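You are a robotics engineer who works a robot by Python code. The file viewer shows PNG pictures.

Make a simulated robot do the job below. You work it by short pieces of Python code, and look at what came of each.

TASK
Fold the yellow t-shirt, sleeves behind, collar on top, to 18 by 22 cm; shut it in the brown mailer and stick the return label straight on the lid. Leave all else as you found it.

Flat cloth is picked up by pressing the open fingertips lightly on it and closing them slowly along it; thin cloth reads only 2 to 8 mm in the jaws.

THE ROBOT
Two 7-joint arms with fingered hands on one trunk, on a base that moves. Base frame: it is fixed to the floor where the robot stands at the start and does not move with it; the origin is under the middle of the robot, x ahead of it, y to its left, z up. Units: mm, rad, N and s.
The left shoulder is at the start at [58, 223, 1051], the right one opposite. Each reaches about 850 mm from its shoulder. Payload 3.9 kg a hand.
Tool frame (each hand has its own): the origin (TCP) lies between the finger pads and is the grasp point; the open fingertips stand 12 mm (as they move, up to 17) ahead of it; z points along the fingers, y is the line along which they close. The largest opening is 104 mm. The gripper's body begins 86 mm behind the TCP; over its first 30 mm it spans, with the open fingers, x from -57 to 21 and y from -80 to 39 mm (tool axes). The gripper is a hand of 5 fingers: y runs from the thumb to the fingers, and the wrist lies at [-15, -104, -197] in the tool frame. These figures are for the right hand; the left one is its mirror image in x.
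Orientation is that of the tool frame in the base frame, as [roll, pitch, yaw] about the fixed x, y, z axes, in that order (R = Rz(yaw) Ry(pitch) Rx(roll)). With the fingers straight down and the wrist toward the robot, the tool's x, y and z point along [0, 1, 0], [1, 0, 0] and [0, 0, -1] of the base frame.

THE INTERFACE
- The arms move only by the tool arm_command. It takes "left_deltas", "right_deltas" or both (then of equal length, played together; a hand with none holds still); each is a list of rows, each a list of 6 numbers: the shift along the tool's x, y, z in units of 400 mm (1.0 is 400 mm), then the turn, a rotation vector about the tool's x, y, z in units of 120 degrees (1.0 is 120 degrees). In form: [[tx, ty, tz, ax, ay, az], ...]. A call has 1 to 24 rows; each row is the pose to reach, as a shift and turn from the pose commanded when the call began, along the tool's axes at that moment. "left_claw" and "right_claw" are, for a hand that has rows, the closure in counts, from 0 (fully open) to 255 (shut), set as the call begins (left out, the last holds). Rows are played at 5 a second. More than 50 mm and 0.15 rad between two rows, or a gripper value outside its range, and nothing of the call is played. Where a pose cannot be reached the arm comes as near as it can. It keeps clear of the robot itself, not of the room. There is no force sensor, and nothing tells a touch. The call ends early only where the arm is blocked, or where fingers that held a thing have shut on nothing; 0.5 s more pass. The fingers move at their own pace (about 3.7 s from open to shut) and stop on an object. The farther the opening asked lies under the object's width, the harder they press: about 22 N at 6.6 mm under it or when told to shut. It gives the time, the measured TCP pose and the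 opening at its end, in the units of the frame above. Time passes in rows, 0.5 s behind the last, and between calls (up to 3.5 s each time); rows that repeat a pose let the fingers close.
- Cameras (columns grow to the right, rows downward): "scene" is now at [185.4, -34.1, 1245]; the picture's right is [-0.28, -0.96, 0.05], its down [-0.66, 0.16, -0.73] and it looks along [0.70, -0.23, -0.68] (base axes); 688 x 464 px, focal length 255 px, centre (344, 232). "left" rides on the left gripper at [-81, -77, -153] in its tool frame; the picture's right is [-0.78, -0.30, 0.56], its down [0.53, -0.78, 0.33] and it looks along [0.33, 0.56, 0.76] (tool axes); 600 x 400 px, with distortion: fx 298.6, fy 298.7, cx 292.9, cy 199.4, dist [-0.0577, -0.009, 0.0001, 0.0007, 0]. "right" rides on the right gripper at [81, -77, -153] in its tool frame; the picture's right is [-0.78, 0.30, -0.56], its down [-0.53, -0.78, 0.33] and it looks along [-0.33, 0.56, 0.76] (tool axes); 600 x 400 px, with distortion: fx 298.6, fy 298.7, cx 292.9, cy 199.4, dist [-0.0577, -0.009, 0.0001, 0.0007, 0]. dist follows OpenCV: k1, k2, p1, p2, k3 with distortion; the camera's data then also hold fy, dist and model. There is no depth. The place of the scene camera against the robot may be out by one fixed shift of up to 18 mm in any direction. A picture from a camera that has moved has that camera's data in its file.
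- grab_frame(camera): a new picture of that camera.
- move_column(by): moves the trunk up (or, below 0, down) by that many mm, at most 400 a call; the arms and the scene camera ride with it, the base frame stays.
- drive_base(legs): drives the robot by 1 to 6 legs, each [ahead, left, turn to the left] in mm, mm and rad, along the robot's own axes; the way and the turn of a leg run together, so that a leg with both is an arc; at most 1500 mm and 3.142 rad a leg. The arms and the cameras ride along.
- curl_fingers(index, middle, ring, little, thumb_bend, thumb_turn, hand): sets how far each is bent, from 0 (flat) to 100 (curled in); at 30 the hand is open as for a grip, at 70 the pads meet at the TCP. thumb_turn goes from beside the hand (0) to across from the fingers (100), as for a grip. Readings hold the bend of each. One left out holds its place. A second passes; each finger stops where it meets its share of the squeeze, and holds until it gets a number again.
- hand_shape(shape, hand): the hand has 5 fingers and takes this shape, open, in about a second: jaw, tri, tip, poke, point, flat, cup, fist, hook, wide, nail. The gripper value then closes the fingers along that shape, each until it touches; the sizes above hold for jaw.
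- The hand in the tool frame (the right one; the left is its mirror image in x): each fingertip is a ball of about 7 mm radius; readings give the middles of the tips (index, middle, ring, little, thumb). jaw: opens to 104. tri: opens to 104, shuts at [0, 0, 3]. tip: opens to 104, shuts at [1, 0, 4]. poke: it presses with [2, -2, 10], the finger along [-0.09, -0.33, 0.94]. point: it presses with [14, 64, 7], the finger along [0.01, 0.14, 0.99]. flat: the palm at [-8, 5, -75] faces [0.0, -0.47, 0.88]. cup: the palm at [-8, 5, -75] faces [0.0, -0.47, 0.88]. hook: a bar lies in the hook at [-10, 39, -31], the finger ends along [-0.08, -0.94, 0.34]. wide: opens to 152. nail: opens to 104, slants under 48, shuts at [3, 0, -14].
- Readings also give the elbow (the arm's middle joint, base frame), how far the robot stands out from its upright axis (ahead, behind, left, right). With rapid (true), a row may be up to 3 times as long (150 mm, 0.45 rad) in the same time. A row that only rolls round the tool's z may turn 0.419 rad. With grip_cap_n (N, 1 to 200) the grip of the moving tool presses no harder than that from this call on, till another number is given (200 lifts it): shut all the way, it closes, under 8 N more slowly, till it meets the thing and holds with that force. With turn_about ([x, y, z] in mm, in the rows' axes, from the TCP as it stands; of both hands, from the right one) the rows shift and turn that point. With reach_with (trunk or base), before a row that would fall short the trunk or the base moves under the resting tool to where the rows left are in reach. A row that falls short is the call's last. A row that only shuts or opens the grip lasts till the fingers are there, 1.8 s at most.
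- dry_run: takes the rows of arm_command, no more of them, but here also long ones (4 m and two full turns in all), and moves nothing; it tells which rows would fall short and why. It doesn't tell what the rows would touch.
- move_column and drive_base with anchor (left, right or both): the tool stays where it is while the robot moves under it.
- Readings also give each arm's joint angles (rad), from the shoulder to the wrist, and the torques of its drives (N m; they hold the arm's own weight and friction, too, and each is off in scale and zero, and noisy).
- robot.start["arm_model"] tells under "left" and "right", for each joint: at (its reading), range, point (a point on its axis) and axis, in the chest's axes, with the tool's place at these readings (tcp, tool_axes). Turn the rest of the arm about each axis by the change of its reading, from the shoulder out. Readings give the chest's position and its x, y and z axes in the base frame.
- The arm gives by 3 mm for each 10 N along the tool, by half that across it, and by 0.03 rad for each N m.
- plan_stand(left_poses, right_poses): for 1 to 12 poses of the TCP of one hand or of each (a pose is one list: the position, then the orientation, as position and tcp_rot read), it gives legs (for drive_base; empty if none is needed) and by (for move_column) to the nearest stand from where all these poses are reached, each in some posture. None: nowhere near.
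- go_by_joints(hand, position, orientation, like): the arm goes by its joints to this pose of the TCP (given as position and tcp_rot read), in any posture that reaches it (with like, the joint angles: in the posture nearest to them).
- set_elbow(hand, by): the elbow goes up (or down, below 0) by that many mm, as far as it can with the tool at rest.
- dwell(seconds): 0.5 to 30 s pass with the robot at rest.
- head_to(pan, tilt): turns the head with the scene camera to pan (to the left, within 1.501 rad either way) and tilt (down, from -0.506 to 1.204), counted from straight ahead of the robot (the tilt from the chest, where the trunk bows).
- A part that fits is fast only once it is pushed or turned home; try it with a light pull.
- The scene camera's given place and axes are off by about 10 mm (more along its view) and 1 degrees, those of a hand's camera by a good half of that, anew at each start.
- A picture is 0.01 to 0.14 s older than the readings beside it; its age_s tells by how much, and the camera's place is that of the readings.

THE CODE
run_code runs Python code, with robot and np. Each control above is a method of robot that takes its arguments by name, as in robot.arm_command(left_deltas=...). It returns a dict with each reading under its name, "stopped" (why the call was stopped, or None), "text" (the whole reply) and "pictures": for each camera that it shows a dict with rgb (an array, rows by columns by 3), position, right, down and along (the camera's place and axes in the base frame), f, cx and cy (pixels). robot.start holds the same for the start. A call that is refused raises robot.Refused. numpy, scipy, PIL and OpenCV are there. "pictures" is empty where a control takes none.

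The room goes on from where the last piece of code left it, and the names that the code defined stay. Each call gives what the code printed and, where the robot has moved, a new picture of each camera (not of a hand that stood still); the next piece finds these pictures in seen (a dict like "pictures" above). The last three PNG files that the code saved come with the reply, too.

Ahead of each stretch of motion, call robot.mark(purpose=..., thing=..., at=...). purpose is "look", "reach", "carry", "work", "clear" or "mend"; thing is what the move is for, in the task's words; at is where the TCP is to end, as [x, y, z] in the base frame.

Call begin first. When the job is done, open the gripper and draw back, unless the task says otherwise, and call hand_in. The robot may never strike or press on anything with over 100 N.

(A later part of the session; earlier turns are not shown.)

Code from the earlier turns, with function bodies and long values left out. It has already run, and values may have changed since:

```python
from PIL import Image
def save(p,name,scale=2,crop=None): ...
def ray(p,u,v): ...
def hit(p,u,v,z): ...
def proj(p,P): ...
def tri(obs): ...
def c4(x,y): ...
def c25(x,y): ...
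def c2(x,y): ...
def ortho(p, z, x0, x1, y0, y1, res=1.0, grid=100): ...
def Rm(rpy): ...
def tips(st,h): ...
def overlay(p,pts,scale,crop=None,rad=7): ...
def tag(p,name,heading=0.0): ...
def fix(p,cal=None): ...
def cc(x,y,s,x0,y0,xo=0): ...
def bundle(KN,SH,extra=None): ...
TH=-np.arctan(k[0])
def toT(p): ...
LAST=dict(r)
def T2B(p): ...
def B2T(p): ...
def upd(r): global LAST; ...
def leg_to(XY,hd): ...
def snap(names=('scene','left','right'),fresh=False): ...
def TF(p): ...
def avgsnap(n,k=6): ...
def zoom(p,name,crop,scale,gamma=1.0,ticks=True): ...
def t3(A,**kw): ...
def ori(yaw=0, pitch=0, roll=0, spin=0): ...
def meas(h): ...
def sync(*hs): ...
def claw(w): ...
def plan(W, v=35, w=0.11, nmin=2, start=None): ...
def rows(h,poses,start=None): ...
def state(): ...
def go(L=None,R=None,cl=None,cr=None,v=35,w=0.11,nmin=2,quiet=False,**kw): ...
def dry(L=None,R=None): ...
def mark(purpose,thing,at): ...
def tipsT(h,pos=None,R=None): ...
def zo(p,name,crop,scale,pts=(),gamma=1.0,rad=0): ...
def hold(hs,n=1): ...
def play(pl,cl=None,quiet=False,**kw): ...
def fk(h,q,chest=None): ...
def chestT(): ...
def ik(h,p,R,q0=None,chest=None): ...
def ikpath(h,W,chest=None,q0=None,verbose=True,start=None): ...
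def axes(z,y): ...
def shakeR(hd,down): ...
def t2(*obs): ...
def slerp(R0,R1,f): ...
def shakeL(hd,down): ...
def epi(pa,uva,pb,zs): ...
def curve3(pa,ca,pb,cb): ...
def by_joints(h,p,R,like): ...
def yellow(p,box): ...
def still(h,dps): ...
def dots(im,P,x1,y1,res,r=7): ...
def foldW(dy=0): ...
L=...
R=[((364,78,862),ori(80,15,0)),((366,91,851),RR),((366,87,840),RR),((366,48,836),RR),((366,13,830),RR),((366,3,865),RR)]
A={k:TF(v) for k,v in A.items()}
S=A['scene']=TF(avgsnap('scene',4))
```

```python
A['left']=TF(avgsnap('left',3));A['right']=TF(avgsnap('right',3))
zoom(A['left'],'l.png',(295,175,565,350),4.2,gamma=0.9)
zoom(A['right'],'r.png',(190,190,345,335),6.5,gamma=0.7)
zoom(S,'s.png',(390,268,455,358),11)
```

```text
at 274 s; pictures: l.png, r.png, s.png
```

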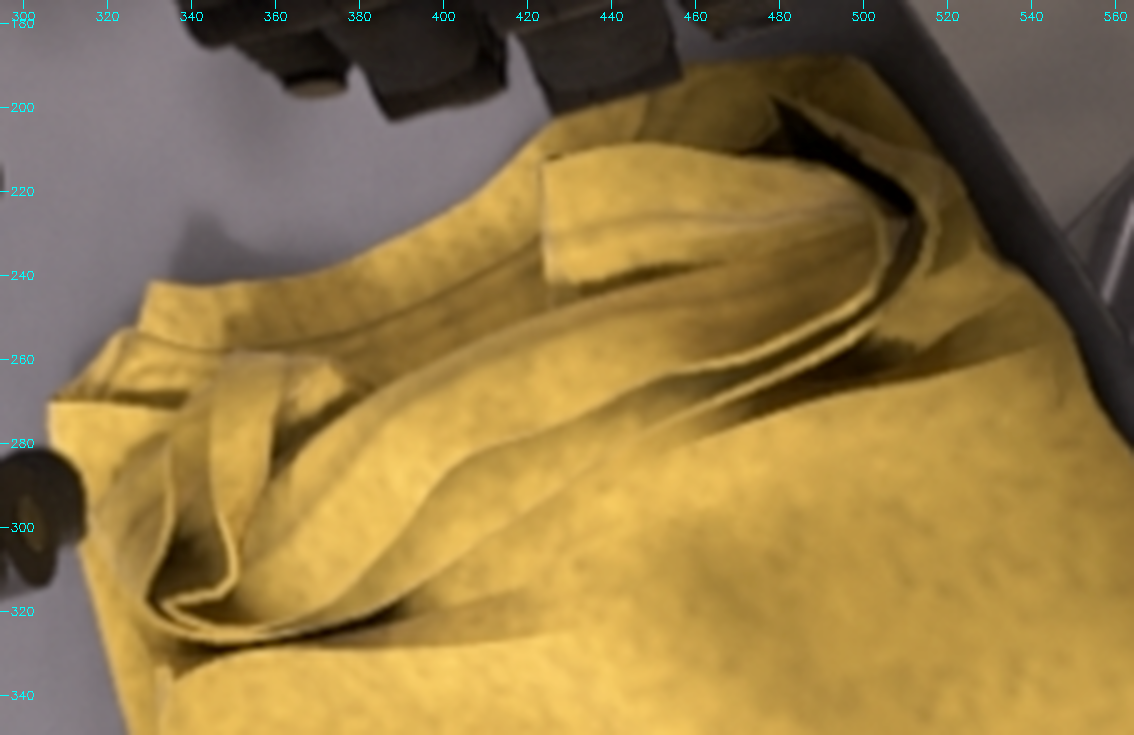

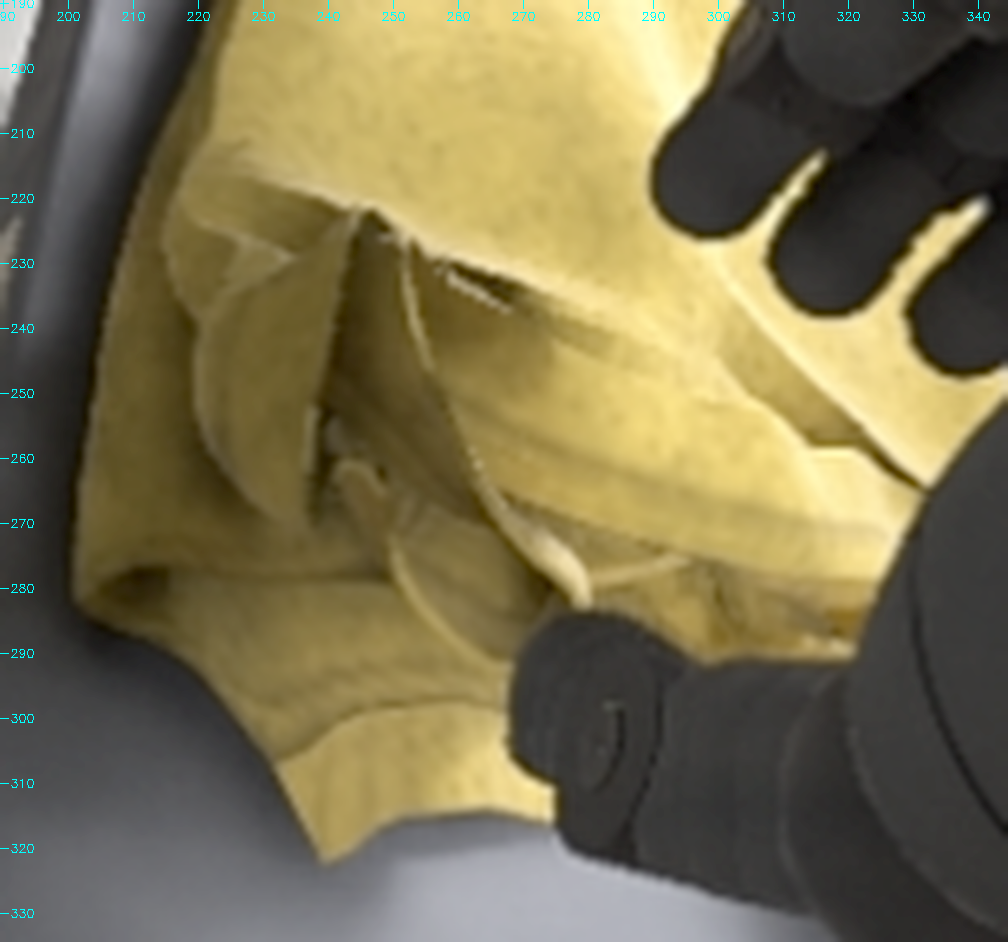

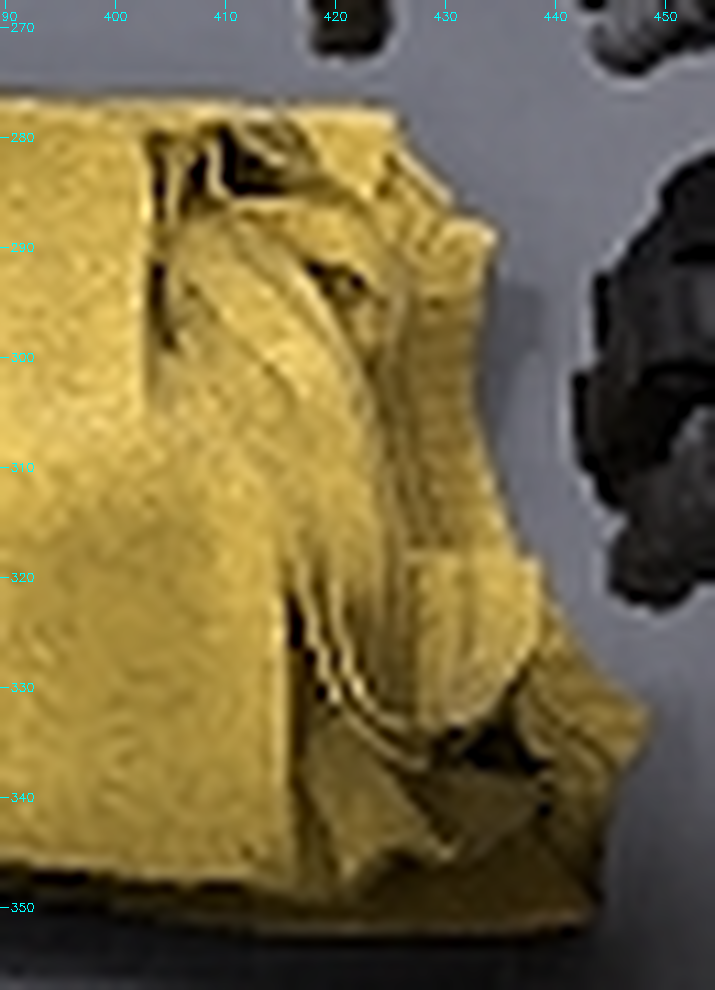

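```python
def handmodel(h,w):
    yt=7+w/2;S_=[]
    def seg(a,b,r0,r1,n=4):
        for t in np.linspace(0,1,n): S_.append((*(np.array(a)*(1-t)+np.array(b)*t),r0*(1-t)+r1*t))
    for xt,zt,xk,dy in [(6,4,11,0),(-11,4,-9,0),(-27,0,-28,1),(-42,-14,-46,2)]:
        pip=(xt*.5+xk*.5,36+0.28*w+dy,-42+zt*0.8-3);seg((xt,yt+dy,zt),pip,7,9);seg(pip,(xk,26,-92+zt*0.3),9,12)
    ip=(3,-26-w*0.42,-22);seg((0,-8-w/2,3),ip,7,10);seg(ip,(0,-56,-80),10,22)
    for x in (-30,0): seg((x,10,-105),(-15,-75,-165),24,32)
    seg((-15,-75,-165),(-15,-104,-197),34,45,3)
    S_.append((86,-85,-164,29))
    M=np.array(S_,float)
    if h=='left': M[:,0]*=-1
    return M
def handpts(h,p,R,w):
    M=handmodel(h,w);return np.array(p,float)+M[:,:3]@R.T,M[:,3]
def hh(pl,Rl,pr,Rr,w):
    a,ra=handpts('left',pl,Rl,w);b,rb=handpts('right',pr,Rr,w)
    D=np.linalg.norm(a[:,None]-b[None],axis=2)-ra[:,None]-rb[None];i,j=np.unravel_index(D.argmin(),D.shape);return round(D.min()),i,j
for yaw,roll in [(30,0),(27,6),(22,12),(15,18),(0,28)]:
  for pitch,w in [(35,80),(45,10),(15,35),(5,35),(-5,35)]:
    Rl=ori(-yaw,pitch,-roll);Rr=ori(yaw,pitch,roll)
    P_,r_=handpts('left',(0,0,0),Rl,w);low=P_[:,2]-r_<36
    print(yaw,roll,pitch,w,'hh',hh((0,48,0),Rl,(0,-48,0),Rr,w),'fwd %.0f'%(P_[:,0]+r_).max(),'lat(low) %.0f'%(P_[low,1]+r_[low]).max(),'low %.0f'%(P_[:,2]-r_).min())
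```

```text
30 0 35 80 hh (31, np.int64(0), np.int64(0)) fwd 56 lat(low) 68 low -37
30 0 45 10 hh (60, np.int64(0), np.int64(0)) fwd 28 lat(low) 164 low -18
30 0 15 35 hh (14, np.int64(51), np.int64(51)) fwd 58 lat(low) 50 low -16
30 0 5 35 hh (-12, np.int64(51), np.int64(51)) fwd 68 lat(low) 37 low -12
30 0 -5 35 hh (-41, np.int64(51), np.int64(51)) fwd 76 lat(low) 33 low -13
27 6 35 80 hh (34, np.int64(0), np.int64(0)) fwd 58 lat(low) 71 low -37
27 6 45 10 hh (61, np.int64(0), np.int64(0)) fwd 29 lat(low) 172 low -18
27 6 15 35 hh (31, np.int64(51), np.int64(51)) fwd 61 lat(low) 52 low -16
27 6 5 35 hh (7, np.int64(51), np.int64(51)) fwd 70 lat(low) 38 low -12
27 6 -5 35 hh (-21, np.int64(51), np.int64(51)) fwd 78 lat(low) 35 low -14
22 12 35 80 hh (40, np.int64(0), np.int64(0)) fwd 58 lat(low) 71 low -37
22 12 45 10 hh (62, np.int64(0), np.int64(0)) fwd 29 lat(low) 174 low -18
22 12 15 35 hh (41, np.int64(51), np.int64(51)) fwd 61 lat(low) 53 low -16
22 12 5 35 hh (20, np.int64(51), np.int64(51)) fwd 70 lat(low) 42 low -12
22 12 -5 35 hh (-3, np.int64(51), np.int64(51)) fwd 77 lat(low) 40 low -15
15 18 35 80 hh (48, np.int64(0), np.int64(0)) fwd 57 lat(low) 69 low -37
15 18 45 10 hh (63, np.int64(0), np.int64(0)) fwd 28 lat(low) 170 low -18
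15 18 15 35 hh (45, np.int64(51), np.int64(51)) fwd 59 lat(low) 52 low -16
15 18 5 35 hh (30, np.int64(51), np.int64(51)) fwd 67 lat(low) 55 low -13
15 18 -5 35 hh (13, np.int64(51), np.int64(51)) fwd 74 lat(low) 53 low -18
0 28 35 80 hh (40, np.int64(51), np.int64(51)) fwd 54 lat(low) 151 low -37
0 28 45 10 hh (40, np.int64(51), np.int64(51)) fwd 25 lat(low) 151 low -18
0 28 15 35 hh (40, np.int64(51), np.int64(51)) fwd 48 lat(low) 74 low -16
0 28 5 35 hh (40, np.int64(51), np.int64(51)) fwd 54 lat(low) 82 low -17
0 28 -5 35 hh (40, np.int64(51), np.int64(51)) fwd 59 lat(low) 82 low -22
at 274 s; pictures: none, as the robot has not moved
```

```python
def OL(p): return ori(-22,p,-12)
def OR_(p): return ori(22,p,12)
for h,O in (('left',OL),('right',OR_)):
    P_,r_=handpts(h,(0,0,0),O(35),76);print(h,'idx',P_[0].round(),'mid',P_[8].round(),'ring',P_[16].round(),'little',P_[24].round(),'thumb',P_[32].round())
cp,cR=chestT();print(cp)
bx,by,bh=LAST['robot x, y, heading'];b0=B2T([bx,by,0]);print(b0,np.degrees(bh))
d=np.array([-60-b0[0],90-b0[1],0])
ch=(cp+d,cR)
for h,O,y in (('left',OL,138),('right',OR_,45)):
    q=ikpath(h,[(np.array((345,y,880))-d,O(35))])
    q=ikpath(h,[((345,y,790),O(35)),((295,y,790),O(35)),((321,y,817),O(45)),((380,y,930),O(35)),((430,y,1060),O(25)),((440,y,970),O(22)),((568,y,830),O(15))],chest=ch,q0=q,start=(np.array((345,y,880.)),O(35)))
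```

```text
left idx [ 33. -21.  24.] mid [41. -6. 21.] ring [48.  9. 22.] little [50. 27. 31.] thumb [-34.  13. -29.]
right idx [33. 21. 24.] mid [41.  6. 21.] ring [48. -9. 22.] little [ 50. -27.  31.] thumb [-34. -13. -29.]
[   3.09  170.24 1162.1 ]
[ 20.75 172.47   0.  ] 20.28270594763114
left [426. 220. 880.] err 0.0 q [ 0.28  0.72 -0.83  2.3  -0.09 -0.75  0.95] margin 0.22 j4 elb [114. 600. 915.] wr [311. 317. 959.]
left [345. 138. 790.] err 0.0 q [ 0.11  0.63 -0.79  2.06 -0.29 -0.48  0.98] margin 0.45 j4 elb [-10. 494. 889.] wr [230. 235. 869.]
left [295. 138. 790.] err 0.0 q [-0.07  0.64 -0.75  2.17 -0.41 -0.49  1.  ] margin 0.34 j4 elb [-56. 497. 890.] wr [180. 235. 869.]
left [321. 138. 817.] err 0.0 q [-0.13  0.55 -0.62  2.12 -0.53 -0.29  1.01] margin 0.39 j4 elb [-73. 474. 877.] wr [195. 239. 870.]
left [380. 138. 930.] err 0.0 q [ 0.45  0.69 -0.78  2.29  0.14 -0.86  0.86] margin 0.22 j4 elb [ 77. 510. 926.] wr [ 265.  235. 1009.]
left [ 430.  138. 1060.] err 0.0 q [ 1.05  0.63 -0.79  2.15  0.72 -1.25  0.83] margin 0.36 j4 elb [ 198.  494. 1026.] wr [ 330.  229. 1163.]
left [440. 138. 970.] err 0.0 q [ 0.89  0.65 -0.87  2.08  0.6  -1.08  0.81] margin 0.43 j4 elb [171. 499. 992.] wr [ 345.  226. 1079.]
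left [568. 138. 830.] err 0.0 q [ 0.95  0.41 -1.    1.31  0.79 -0.71  0.42] margin 0.81 j2 elb [208. 428. 980.] wr [486. 221. 953.]
right [426. 127. 880.] err 0.1 q [ 1.31  0.83 -2.    2.29  2.68  1.   -1.2 ] margin 0.18 j5 elb [ 262. -281. 1081.] wr [311.  31. 959.]
right [345.  45. 790.] err 0.0 q [ 0.94  0.8  -1.81  2.06  2.43  0.87 -1.18] margin 0.43 j5 elb [ 145. -356. 1004.] wr [230. -52. 869.]
right [295.  45. 790.] err 0.0 q [ 0.75  0.85 -1.72  2.17  2.35  0.91 -1.28] margin 0.34 j4 elb [ 107. -366.  980.] wr [180. -52. 869.]
right [321.  45. 817.] err 0.0 q [ 0.64  0.85 -1.58  2.12  2.13  0.84 -1.2 ] margin 0.39 j4 elb [  89. -367.  969.] wr [195. -56. 870.]
right [380.  45. 930.] err 0.2 q [ 1.7   0.75 -2.21  2.29  2.83  0.98 -1.02] margin 0.03 j5 elb [ 211. -346. 1169.] wr [ 265.  -52. 1009.]
right [ 430.   45. 1060.] err 37.0 q [ 2.38  0.59 -2.54  2.09  2.83  0.39 -0.41] margin 0.03 j3 elb [ 172. -308. 1341.] wr [ 348.  -71. 1143.]
right [440.  45. 970.] err 26.4 q [ 2.16  0.54 -2.54  2.04  2.83  0.53 -0.49] margin 0.03 j5 elb [ 215. -293. 1293.] wr [ 353.  -64. 1063.]
right [568.  45. 830.] err 12.9 q [ 1.78  0.24 -2.54  1.31  2.8   0.2  -0.33] margin 0.03 j3 elb [ 280. -200. 1197.] wr [486. -39. 953.]
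at 274 s; pictures: none, as the robot has not moved
```

```python
L=[((480,70,905),ori(-65,5,-3)),((455,160,905),ori(-40,20,-8)),((426,220,885),OL(35))]
R=[((380,-25,905),ori(62,6,2)),((405,50,905),ori(35,12,8)),((426,127,885),OR_(35))]
ql=ikpath('left',L);qr=ikpath('right',R)
pl=plan({'left':L,'right':R},40,0.12)
print([hh(a[0],a[1],b[0],b[1],60)[0] for a,b in zip(pl['left'],pl['right'])])
q=ikpath('right',[((345,45,790),OR_(35)),((295,45,790),OR_(35)),((321,45,817),OR_(45)),((380,45,930),OR_(35)),((430,45,1060),OR_(25)),((440,45,970),OR_(22)),((568,45,830),OR_(15))],chest=ch,q0=qr,start=(np.array((345,45,880.)),OR_(35)))
r=dry(L=L,R=R)
```

```text
left [480.  70. 905.] err 0.0 q [ 1.3   0.3  -1.38  1.62  1.21 -0.95  0.17] margin 0.70 j2 elb [ 345.  473. 1065.] wr [ 465.  156. 1050.]
left [455. 160. 905.] err 0.0 q [ 0.92  0.65 -1.15  2.1   0.59 -0.9   0.73] margin 0.41 j4 elb [255. 578. 993.] wr [ 388.  264. 1021.]
left [426. 220. 885.] err 0.0 q [ 0.33  0.74 -0.87  2.31 -0.1  -0.77  1.01] margin 0.21 j4 elb [124. 605. 923.] wr [311. 317. 964.]
right [380. -25. 905.] err 0.0 q [ 0.94  1.3  -1.07  2.2   1.58 -0.83 -0.31] margin 0.31 j4 elb [ 129. -362. 1101.] wr [ 357. -111. 1049.]
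right [405.  50. 905.] err 0.0 q [ 0.78  1.06 -0.96  2.33  0.83 -0.91  0.64] margin 0.18 j4 elb [ 166. -329. 1037.] wr [ 343.  -38. 1037.]
right [426. 127. 885.] err 0.0 q [ 0.29  0.7  -0.82  2.31 -0.07 -0.78  0.93] margin 0.21 j4 elb [ 117. -252.  912.] wr [311.  30. 964.]
[42, 39, 37, 38, 45, 55, 58, 55, 55, 52, 47, 44, 43]
right [345.  45. 790.] err 0.0 q [ 0.1   0.61 -0.79  2.06 -0.28 -0.49  0.96] margin 0.45 j4 elb [ -10. -311.  886.] wr [230. -52. 869.]
right [295.  45. 790.] err 0.0 q [-0.07  0.62 -0.75  2.17 -0.4  -0.5   0.98] margin 0.34 j4 elb [ -56. -314.  886.] wr [180. -52. 869.]
right [321.  45. 817.] err 0.0 q [-0.12  0.54 -0.63  2.12 -0.52 -0.3   0.99] margin 0.39 j4 elb [ -72. -292.  875.] wr [195. -56. 870.]
right [380.  45. 930.] err 0.0 q [ 0.45  0.67 -0.77  2.29  0.14 -0.87  0.84] margin 0.23 j4 elb [  78. -325.  921.] wr [ 265.  -52. 1009.]
right [ 430.   45. 1060.] err 0.0 q [ 1.05  0.61 -0.79  2.15  0.71 -1.26  0.83] margin 0.36 j4 elb [ 200. -311. 1023.] wr [ 330.  -46. 1163.]
right [440.  45. 970.] err 0.0 q [ 0.9   0.64 -0.88  2.08  0.59 -1.09  0.81] margin 0.44 j4 elb [ 173. -316.  989.] wr [ 345.  -44. 1079.]
right [568.  45. 830.] err 0.0 q [ 0.95  0.4  -1.    1.31  0.78 -0.72  0.43] margin 0.80 j2 elb [ 209. -247.  978.] wr [486. -38. 953.]
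every row is in reach
left fingertips at the last pose, as now bent (base frame): [[347.0, 346.0, 897.0], [349.0, 363.0, 894.0], [350.0, 380.0, 895.0], [347.0, 398.0, 903.0], [302.0, 354.0, 865.0]]
right fingertips at the last pose, as now bent (base frame): [[369.0, 288.0, 898.0], [381.0, 277.0, 895.0], [392.0, 265.0, 895.0], [403.0, 250.0, 904.0], [340.0, 253.0, 866.0]]
at 274 s; pictures: scene
```

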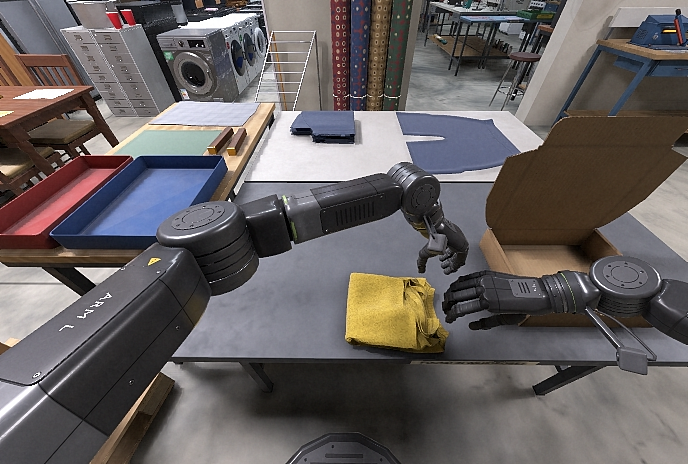

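```python
d=np.array([-80-b0[0],90-b0[1],0])
pL=np.array((344,136,890))-d;pR=np.array((333,45,890))-d
L=[((482,70,905),ori(-65,5,-3)),((465,160,905),ori(-40,20,-8)),(pL,OL(35))]
R=[((382,-25,905),ori(62,6,2)),((410,50,905),ori(35,12,8)),(pR,OR_(35))]
mark('reach','yellow t-shirt',(344,136,795))
go(L=L,R=R,cl=claw(76),cr=claw(76),v=40,w=0.12)
leg=leg_to([-80,90],TH);print(leg)
r=upd(robot.drive_base(legs=[leg]));sync();state()
A=snap(['scene','left','right'],fresh=True);A={k:TF(v) for k,v in A.items()}
S=A['scene']
Image.fromarray(np.hstack([ortho(A[k],812,290,560,-90,200,res=0.6,grid=20) for k in ('left','right')])).save('o.png')
print(tipsT('left').round(),tipsT('right').round())
```

```text
left [444.5 218.9 888.9] err [-0.3  0.5 -1.1] rot err 0.010 w 77.0 q [ 0.6   0.83 -1.12  2.26 -0.14 -0.78  1.24] elb [173. 625. 964.]
right [434.  128.5 889.3] err [ 0.3  1.  -0.7] rot err 0.006 w 74.7 q [ 0.55  0.81 -1.08  2.3  -0.17 -0.81  1.21] elb [ 164. -276.  955.]
t 277.6 chest [   2.  173. 1161.] [-276.0, 115.0]
[-100.7804532238696, -82.43461504257891, -0.0007352020283978855]
left [343.9 133.8 889.3] err [0. 0. 0.] rot err 0.000 w 77.0 q [ 0.6   0.83 -1.12  2.26 -0.14 -0.78  1.24] elb [ 73. 540. 964.]
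right [333.3  42.9 889.7] err [0. 0. 0.] rot err 0.000 w 74.7 q [ 0.54  0.82 -1.08  2.3  -0.18 -0.8   1.22] elb [  61. -360.  955.]
t 279.4 chest [ -99.   88. 1161.] [-276.0, 115.0]
[[377. 113. 913.]
 [386. 127. 910.]
 [393. 143. 911.]
 [395. 161. 920.]
 [311. 148. 861.]] [[366.  63. 913.]
 [375.  49. 911.]
 [381.  34. 911.]
 [379.  15. 918.]
 [300.  30. 860.]]
at 279 s; pictures: scene, right, left, o.png
```

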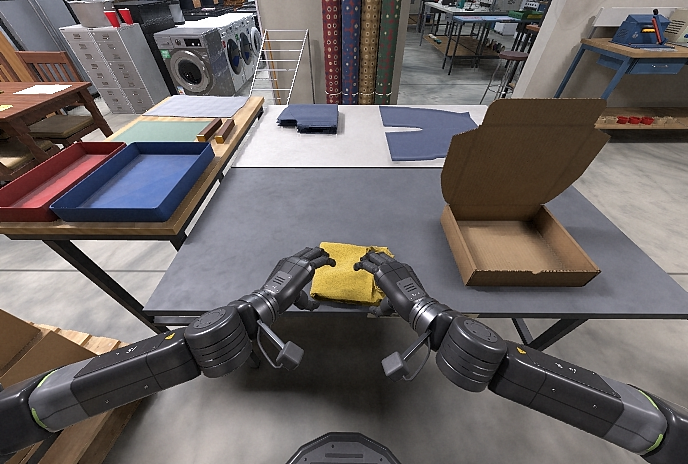

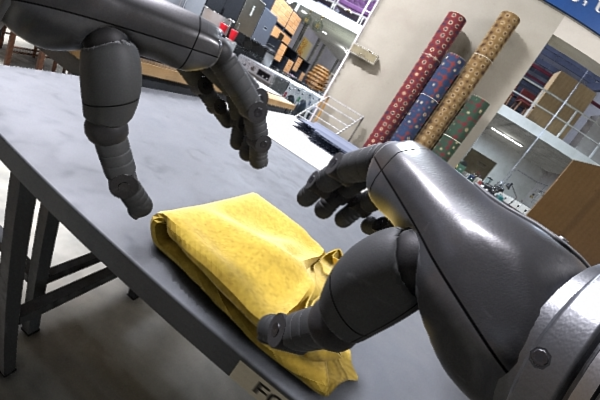

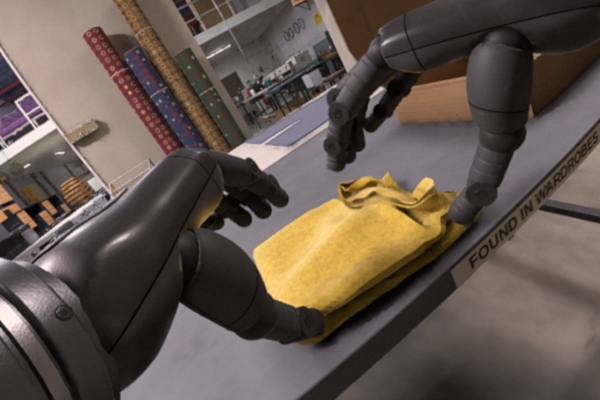

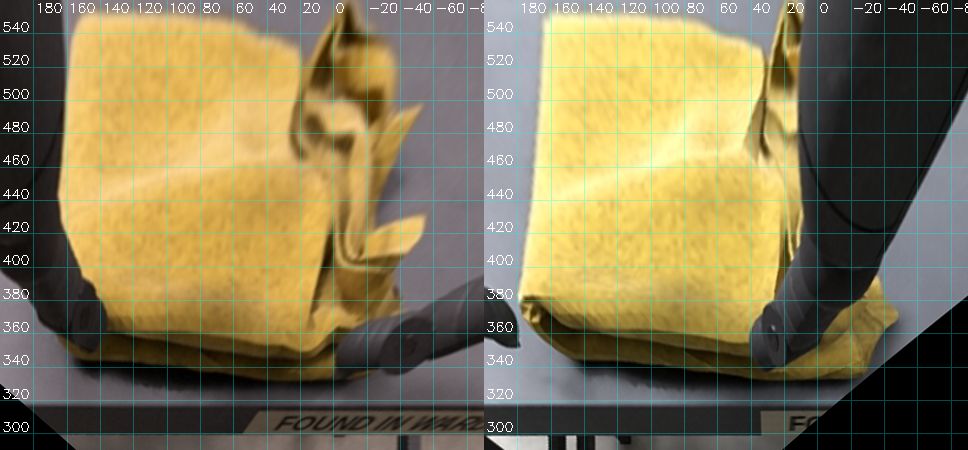

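```python
Image.fromarray(np.vstack([ortho(A[k],800,300,400,-90,200,res=0.3,grid=10) for k in ('left','right','scene')])).save('o.png')
zoom(A['right'],'r.png',(120,170,380,400),4)
zoom(A['left'],'l.png',(240,150,500,370),4)
```

```text
at 279 s; pictures: o.png, r.png, l.png
```

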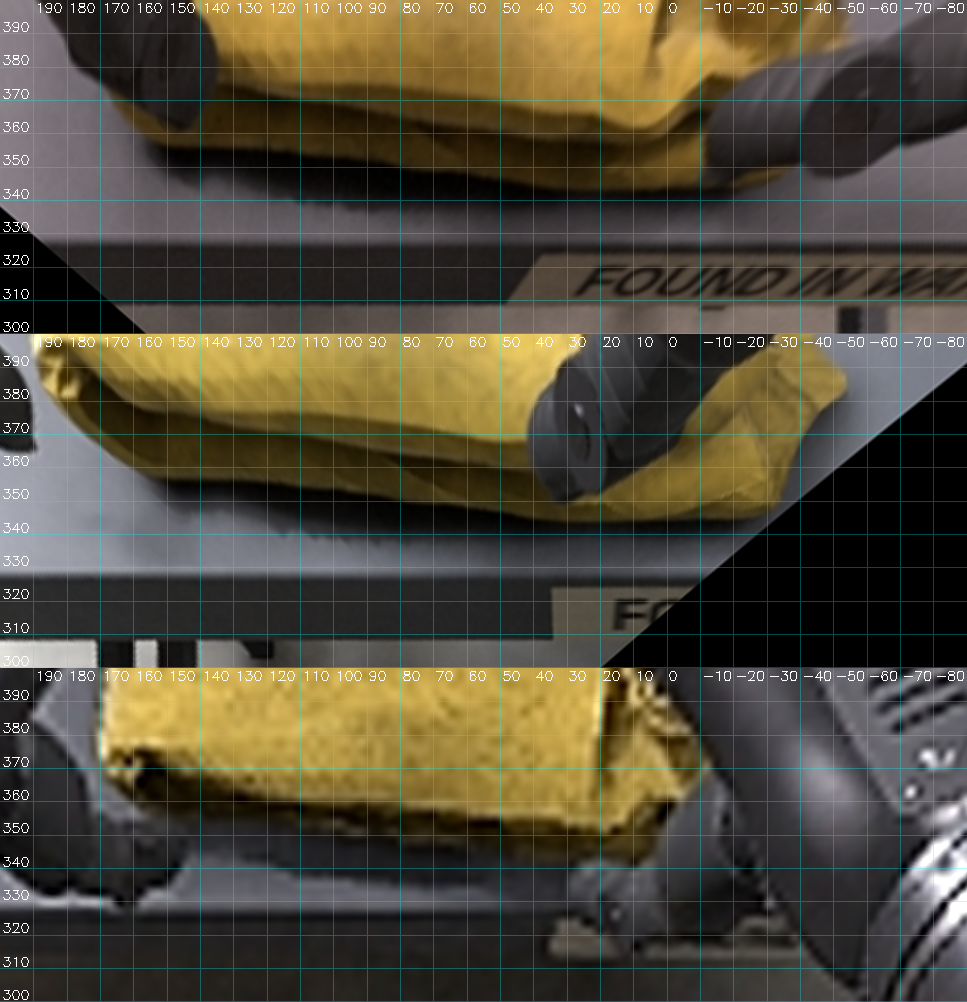

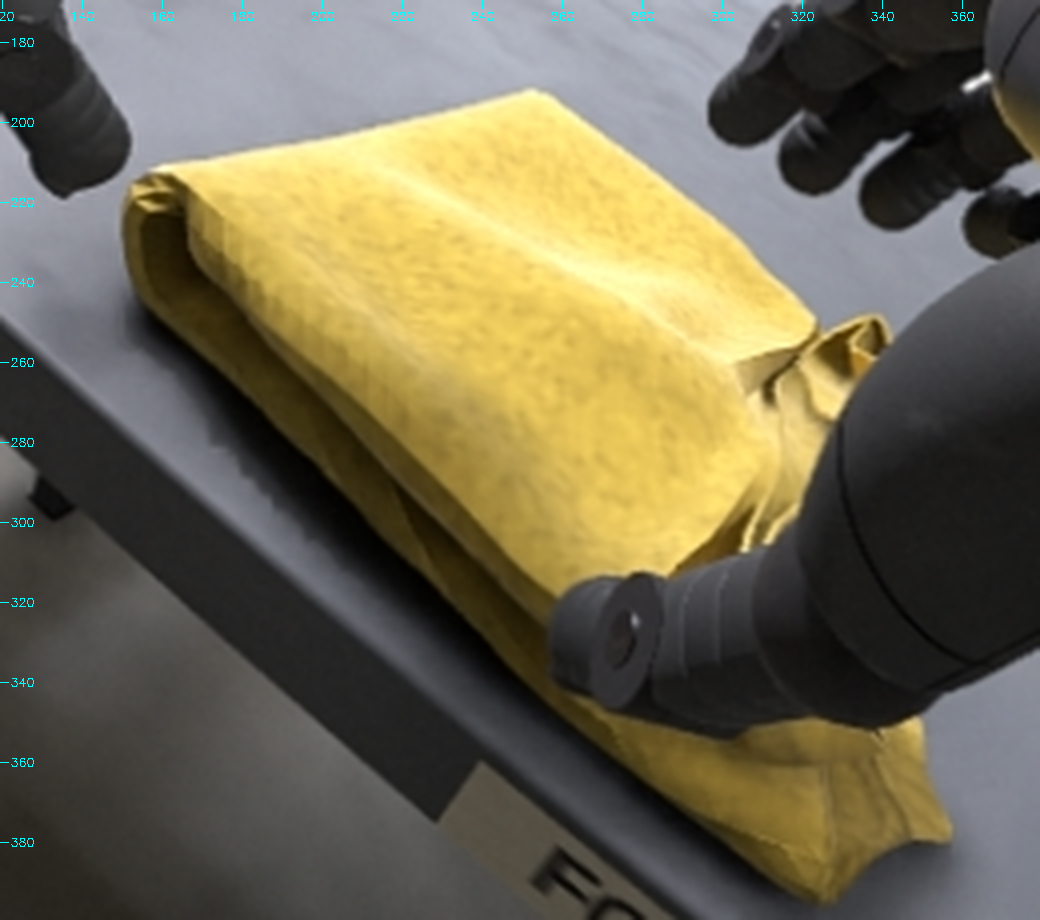

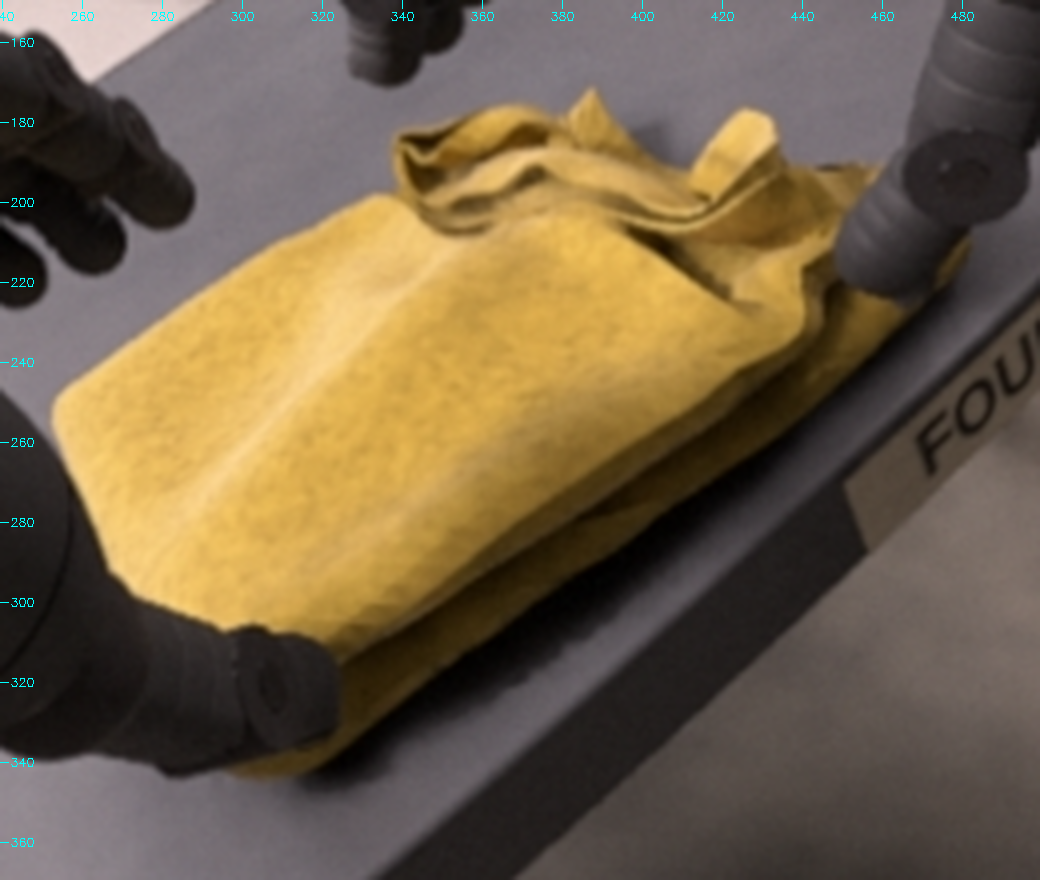

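```python
mark('reach','yellow t-shirt',(321,136,817))
go(L=[((343,135,825),OL(35)),((343,135,795),None)],R=[((333,44,825),OR_(35)),((333,44,795),None)],v=[25,12])
go(L=[((288,135,795),None)],R=[((286,44,795),None)],v=14)
A=snap(['scene','left','right'],fresh=True);A={k:TF(v) for k,v in A.items()}
print(tipsT('left').round(),tipsT('right').round())
Image.fromarray(np.vstack([ortho(A[k],808,270,370,-90,200,res=0.3,grid=10) for k in ('left','right','scene')])).save('o.png')
```

```text
left [342.6 135.5 795.9] err [-0.4  0.5  0.9] rot err 0.003 w 77.3 q [ 0.38  0.74 -1.07  2.04 -0.45 -0.58  1.35] elb [ 33. 521. 923.]
right [332.8  44.9 796.2] err [-0.2  0.9  1.2] rot err 0.002 w 75.5 q [ 0.34  0.74 -1.05  2.06 -0.46 -0.58  1.33] elb [  23. -341.  918.]
t 281.2 chest [ -99.   89. 1161.] [-276.0, 115.0]
left [288.5 135.6 795. ] err [ 0.5  0.6 -0. ] rot err 0.005 w 77.0 q [ 0.22  0.78 -1.06  2.16 -0.6  -0.62  1.4 ] elb [ -6. 530. 920.]
right [285.8  44.4 796. ] err [-0.2  0.4  1. ] rot err 0.002 w 75.1 q [ 0.19  0.76 -1.03  2.17 -0.58 -0.62  1.34] elb [ -13. -348.  915.]
t 283.6 chest [ -99.   89. 1161.] [-276.0, 115.0]
[[321. 115. 819.]
 [329. 130. 815.]
 [336. 145. 816.]
 [339. 163. 826.]
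 [256. 149. 766.]] [[319.  65. 820.]
 [327.  51. 817.]
 [334.  35. 817.]
 [332.  16. 824.]
 [252.  31. 766.]]
at 284 s; pictures: scene, right, left, o.png
```

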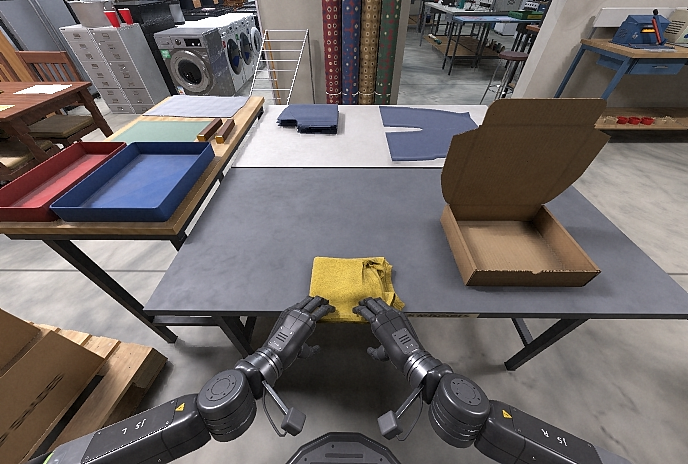

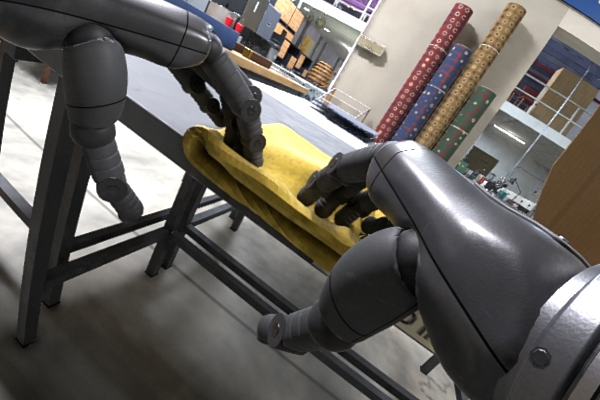

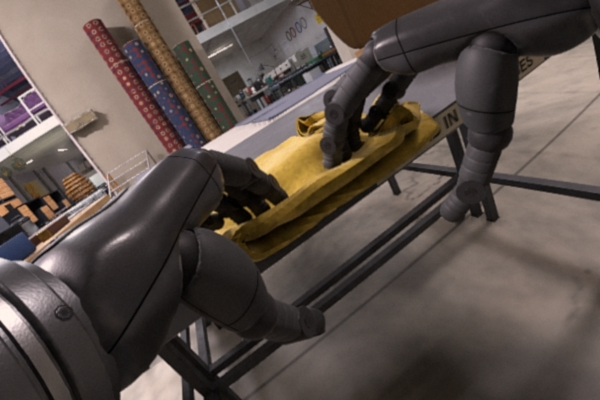

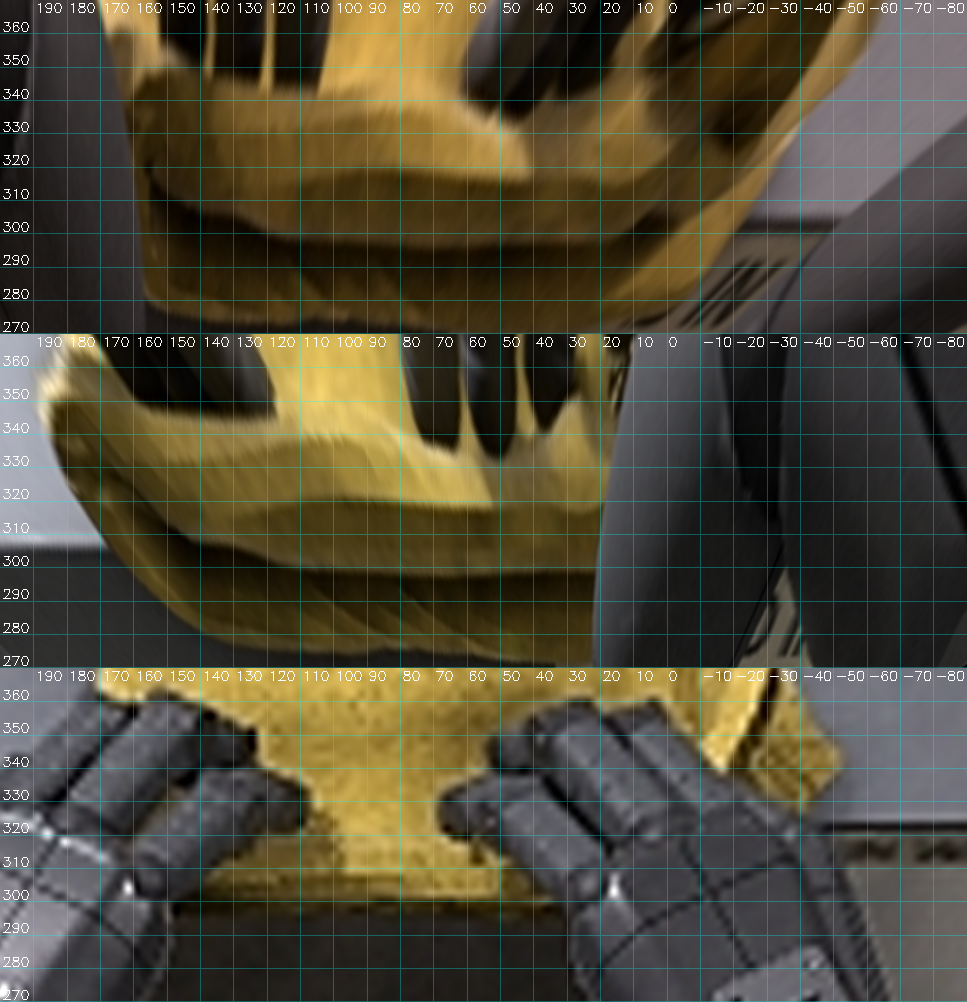

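```python
pl=plan({'left':[((311,135,802),OL(42)),((322,135,813),OL(46))],'right':[((310,44,802),OR_(42)),((322,44,813),OR_(46))]},v=4.5)
print(len(pl['left']))
for h in pl: pl[h]+= [pl[h][-1]]*2
play(pl,{'left':255,'right':255})
A=snap(['scene','left','right'],fresh=True);A={k:TF(v) for k,v in A.items()}
print(tipsT('left').round(),tipsT('right').round())
Image.fromarray(np.hstack([zoom(A['left'],None,(230,120,470,320),2.6,gamma=0.7),zoom(A['right'],None,(150,120,390,320),2.6,gamma=0.7)])).save('h.png')
```

```text
11
left [322.8 135.1 814.6] err [0.8 0.1 1.6] rot err 0.008 w 0.0 q [ 0.11  0.69 -0.88  2.06 -0.92 -0.41  1.57] elb [-28. 509. 900.]
right [321.9  45.  815.7] err [-0.1  1.   2.7] rot err 0.007 w 0.0 q [ 0.11  0.68 -0.87  2.06 -0.88 -0.42  1.52] elb [ -28. -328.  898.]
t 286.8 chest [ -99.   89. 1162.] [-276.0, 115.0]
[[326. 126. 816.]
 [336. 140. 814.]
 [342. 156. 815.]
 [338. 176. 818.]
 [315. 137. 801.]] [[324.  53. 816.]
 [335.  40. 814.]
 [341.  23. 815.]
 [365.  15. 849.]
 [314.  44. 801.]]
at 288 s; pictures: scene, right, left, h.png
```

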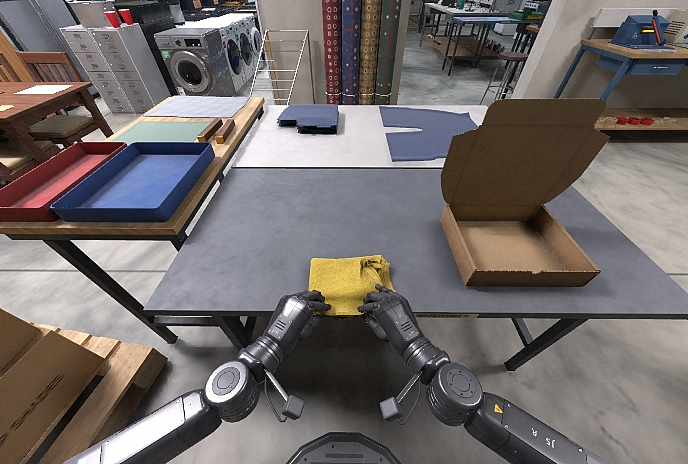

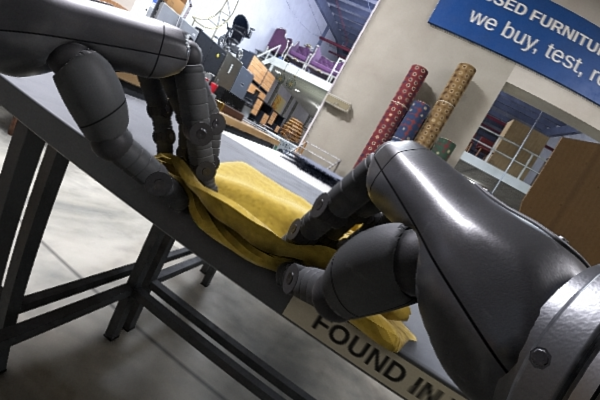

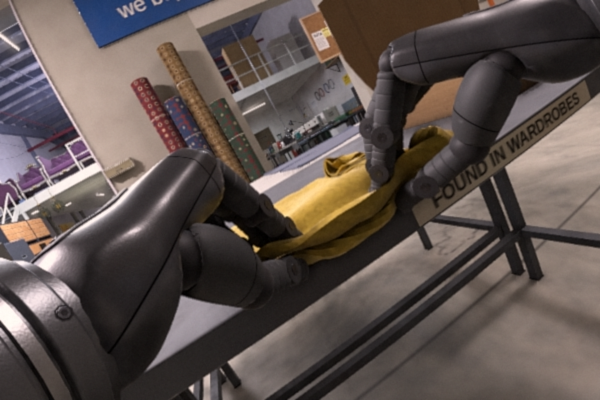

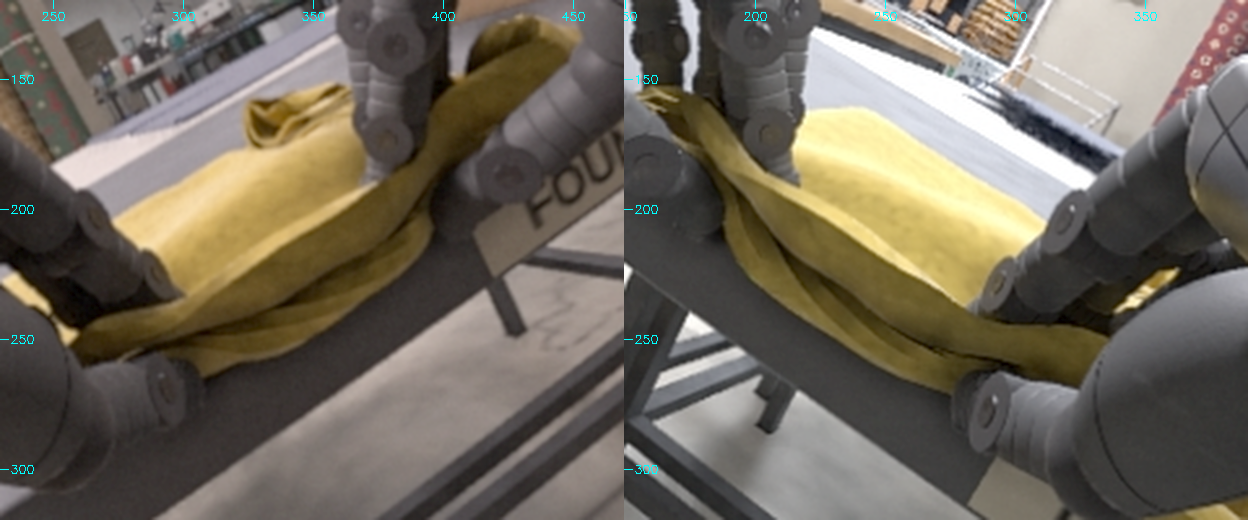

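```python
A['left']=TF(avgsnap('left',4));A['right']=TF(avgsnap('right',4))
Image.fromarray(np.hstack([zoom(A['left'],None,(355,115,465,225),5.5,gamma=0.6),zoom(A['right'],None,(135,135,245,245),5.5,gamma=0.6)])).save('h.png')
Image.fromarray(np.hstack([zoom(A['left'],None,(235,200,345,310),5.5,gamma=0.6),zoom(A['right'],None,(245,205,355,315),5.5,gamma=0.6)])).save('g.png')
```

```text
at 288 s; pictures: h.png, g.png
```

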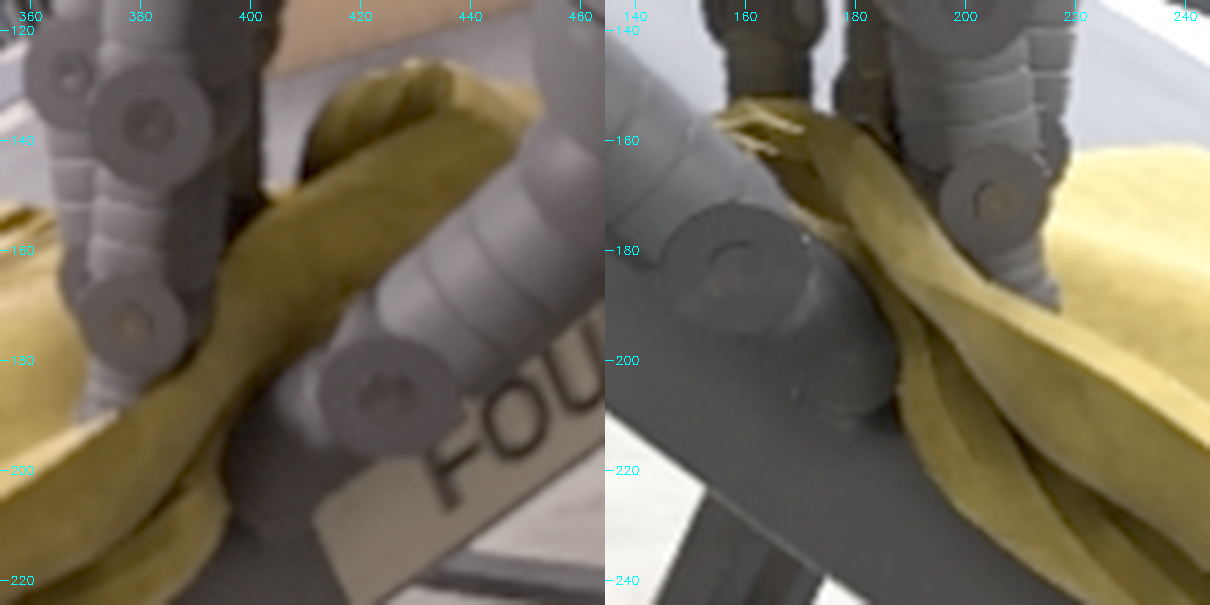

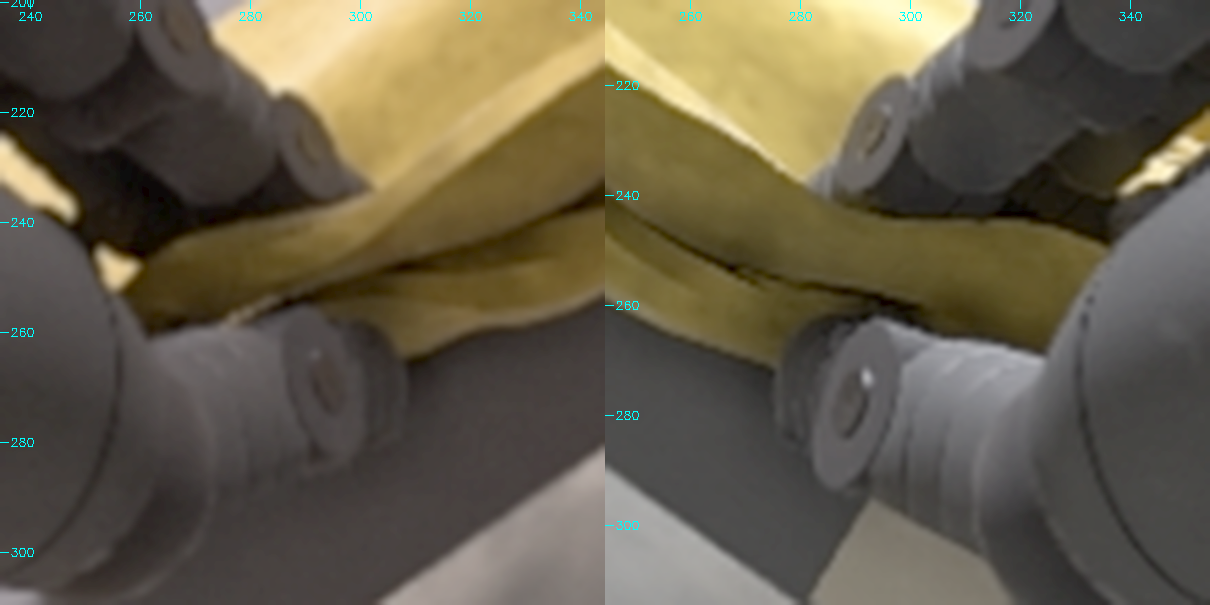

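```python
mark('carry','yellow t-shirt',(568,-310,830))
go(L=[((324,135,835),OL(46)),((335,135,868),OL(44))],R=[((324,44,835),OR_(46)),((335,44,868),OR_(44))],v=[9,14])
A=snap(['scene','left','right'],fresh=True);A={k:TF(v) for k,v in A.items()}
print(tipsT('left').round(),tipsT('right').round())
Image.fromarray(np.hstack([zoom(A['left'],None,(230,100,490,340),2.4,gamma=0.6),zoom(A['right'],None,(130,100,390,340),2.4,gamma=0.6)])).save('h.png')
```

```text
left [336.2 135.3 867. ] err [ 1.2  0.3 -1. ] rot err 0.005 w 0.0 q [ 0.34  0.79 -1.    2.2  -0.57 -0.6   1.4 ] elb [ 22. 532. 929.]
right [335.3  45.1 868.2] err [0.3 1.1 0.2] rot err 0.004 w 0.0 q [ 0.32  0.77 -0.98  2.2  -0.54 -0.6   1.35] elb [  18. -349.  924.]
t 289.3 chest [ -98.   89. 1161.] [-276.0, 115.0]
[[340. 125. 869.]
 [349. 142. 867.]
 [350. 159. 864.]
 [351. 176. 870.]
 [331. 136. 857.]] [[337.  53. 869.]
 [347.  40. 867.]
 [348.  21. 864.]
 [378.  14. 899.]
 [329.  42. 857.]]
at 290 s; pictures: scene, right, left, h.png
```

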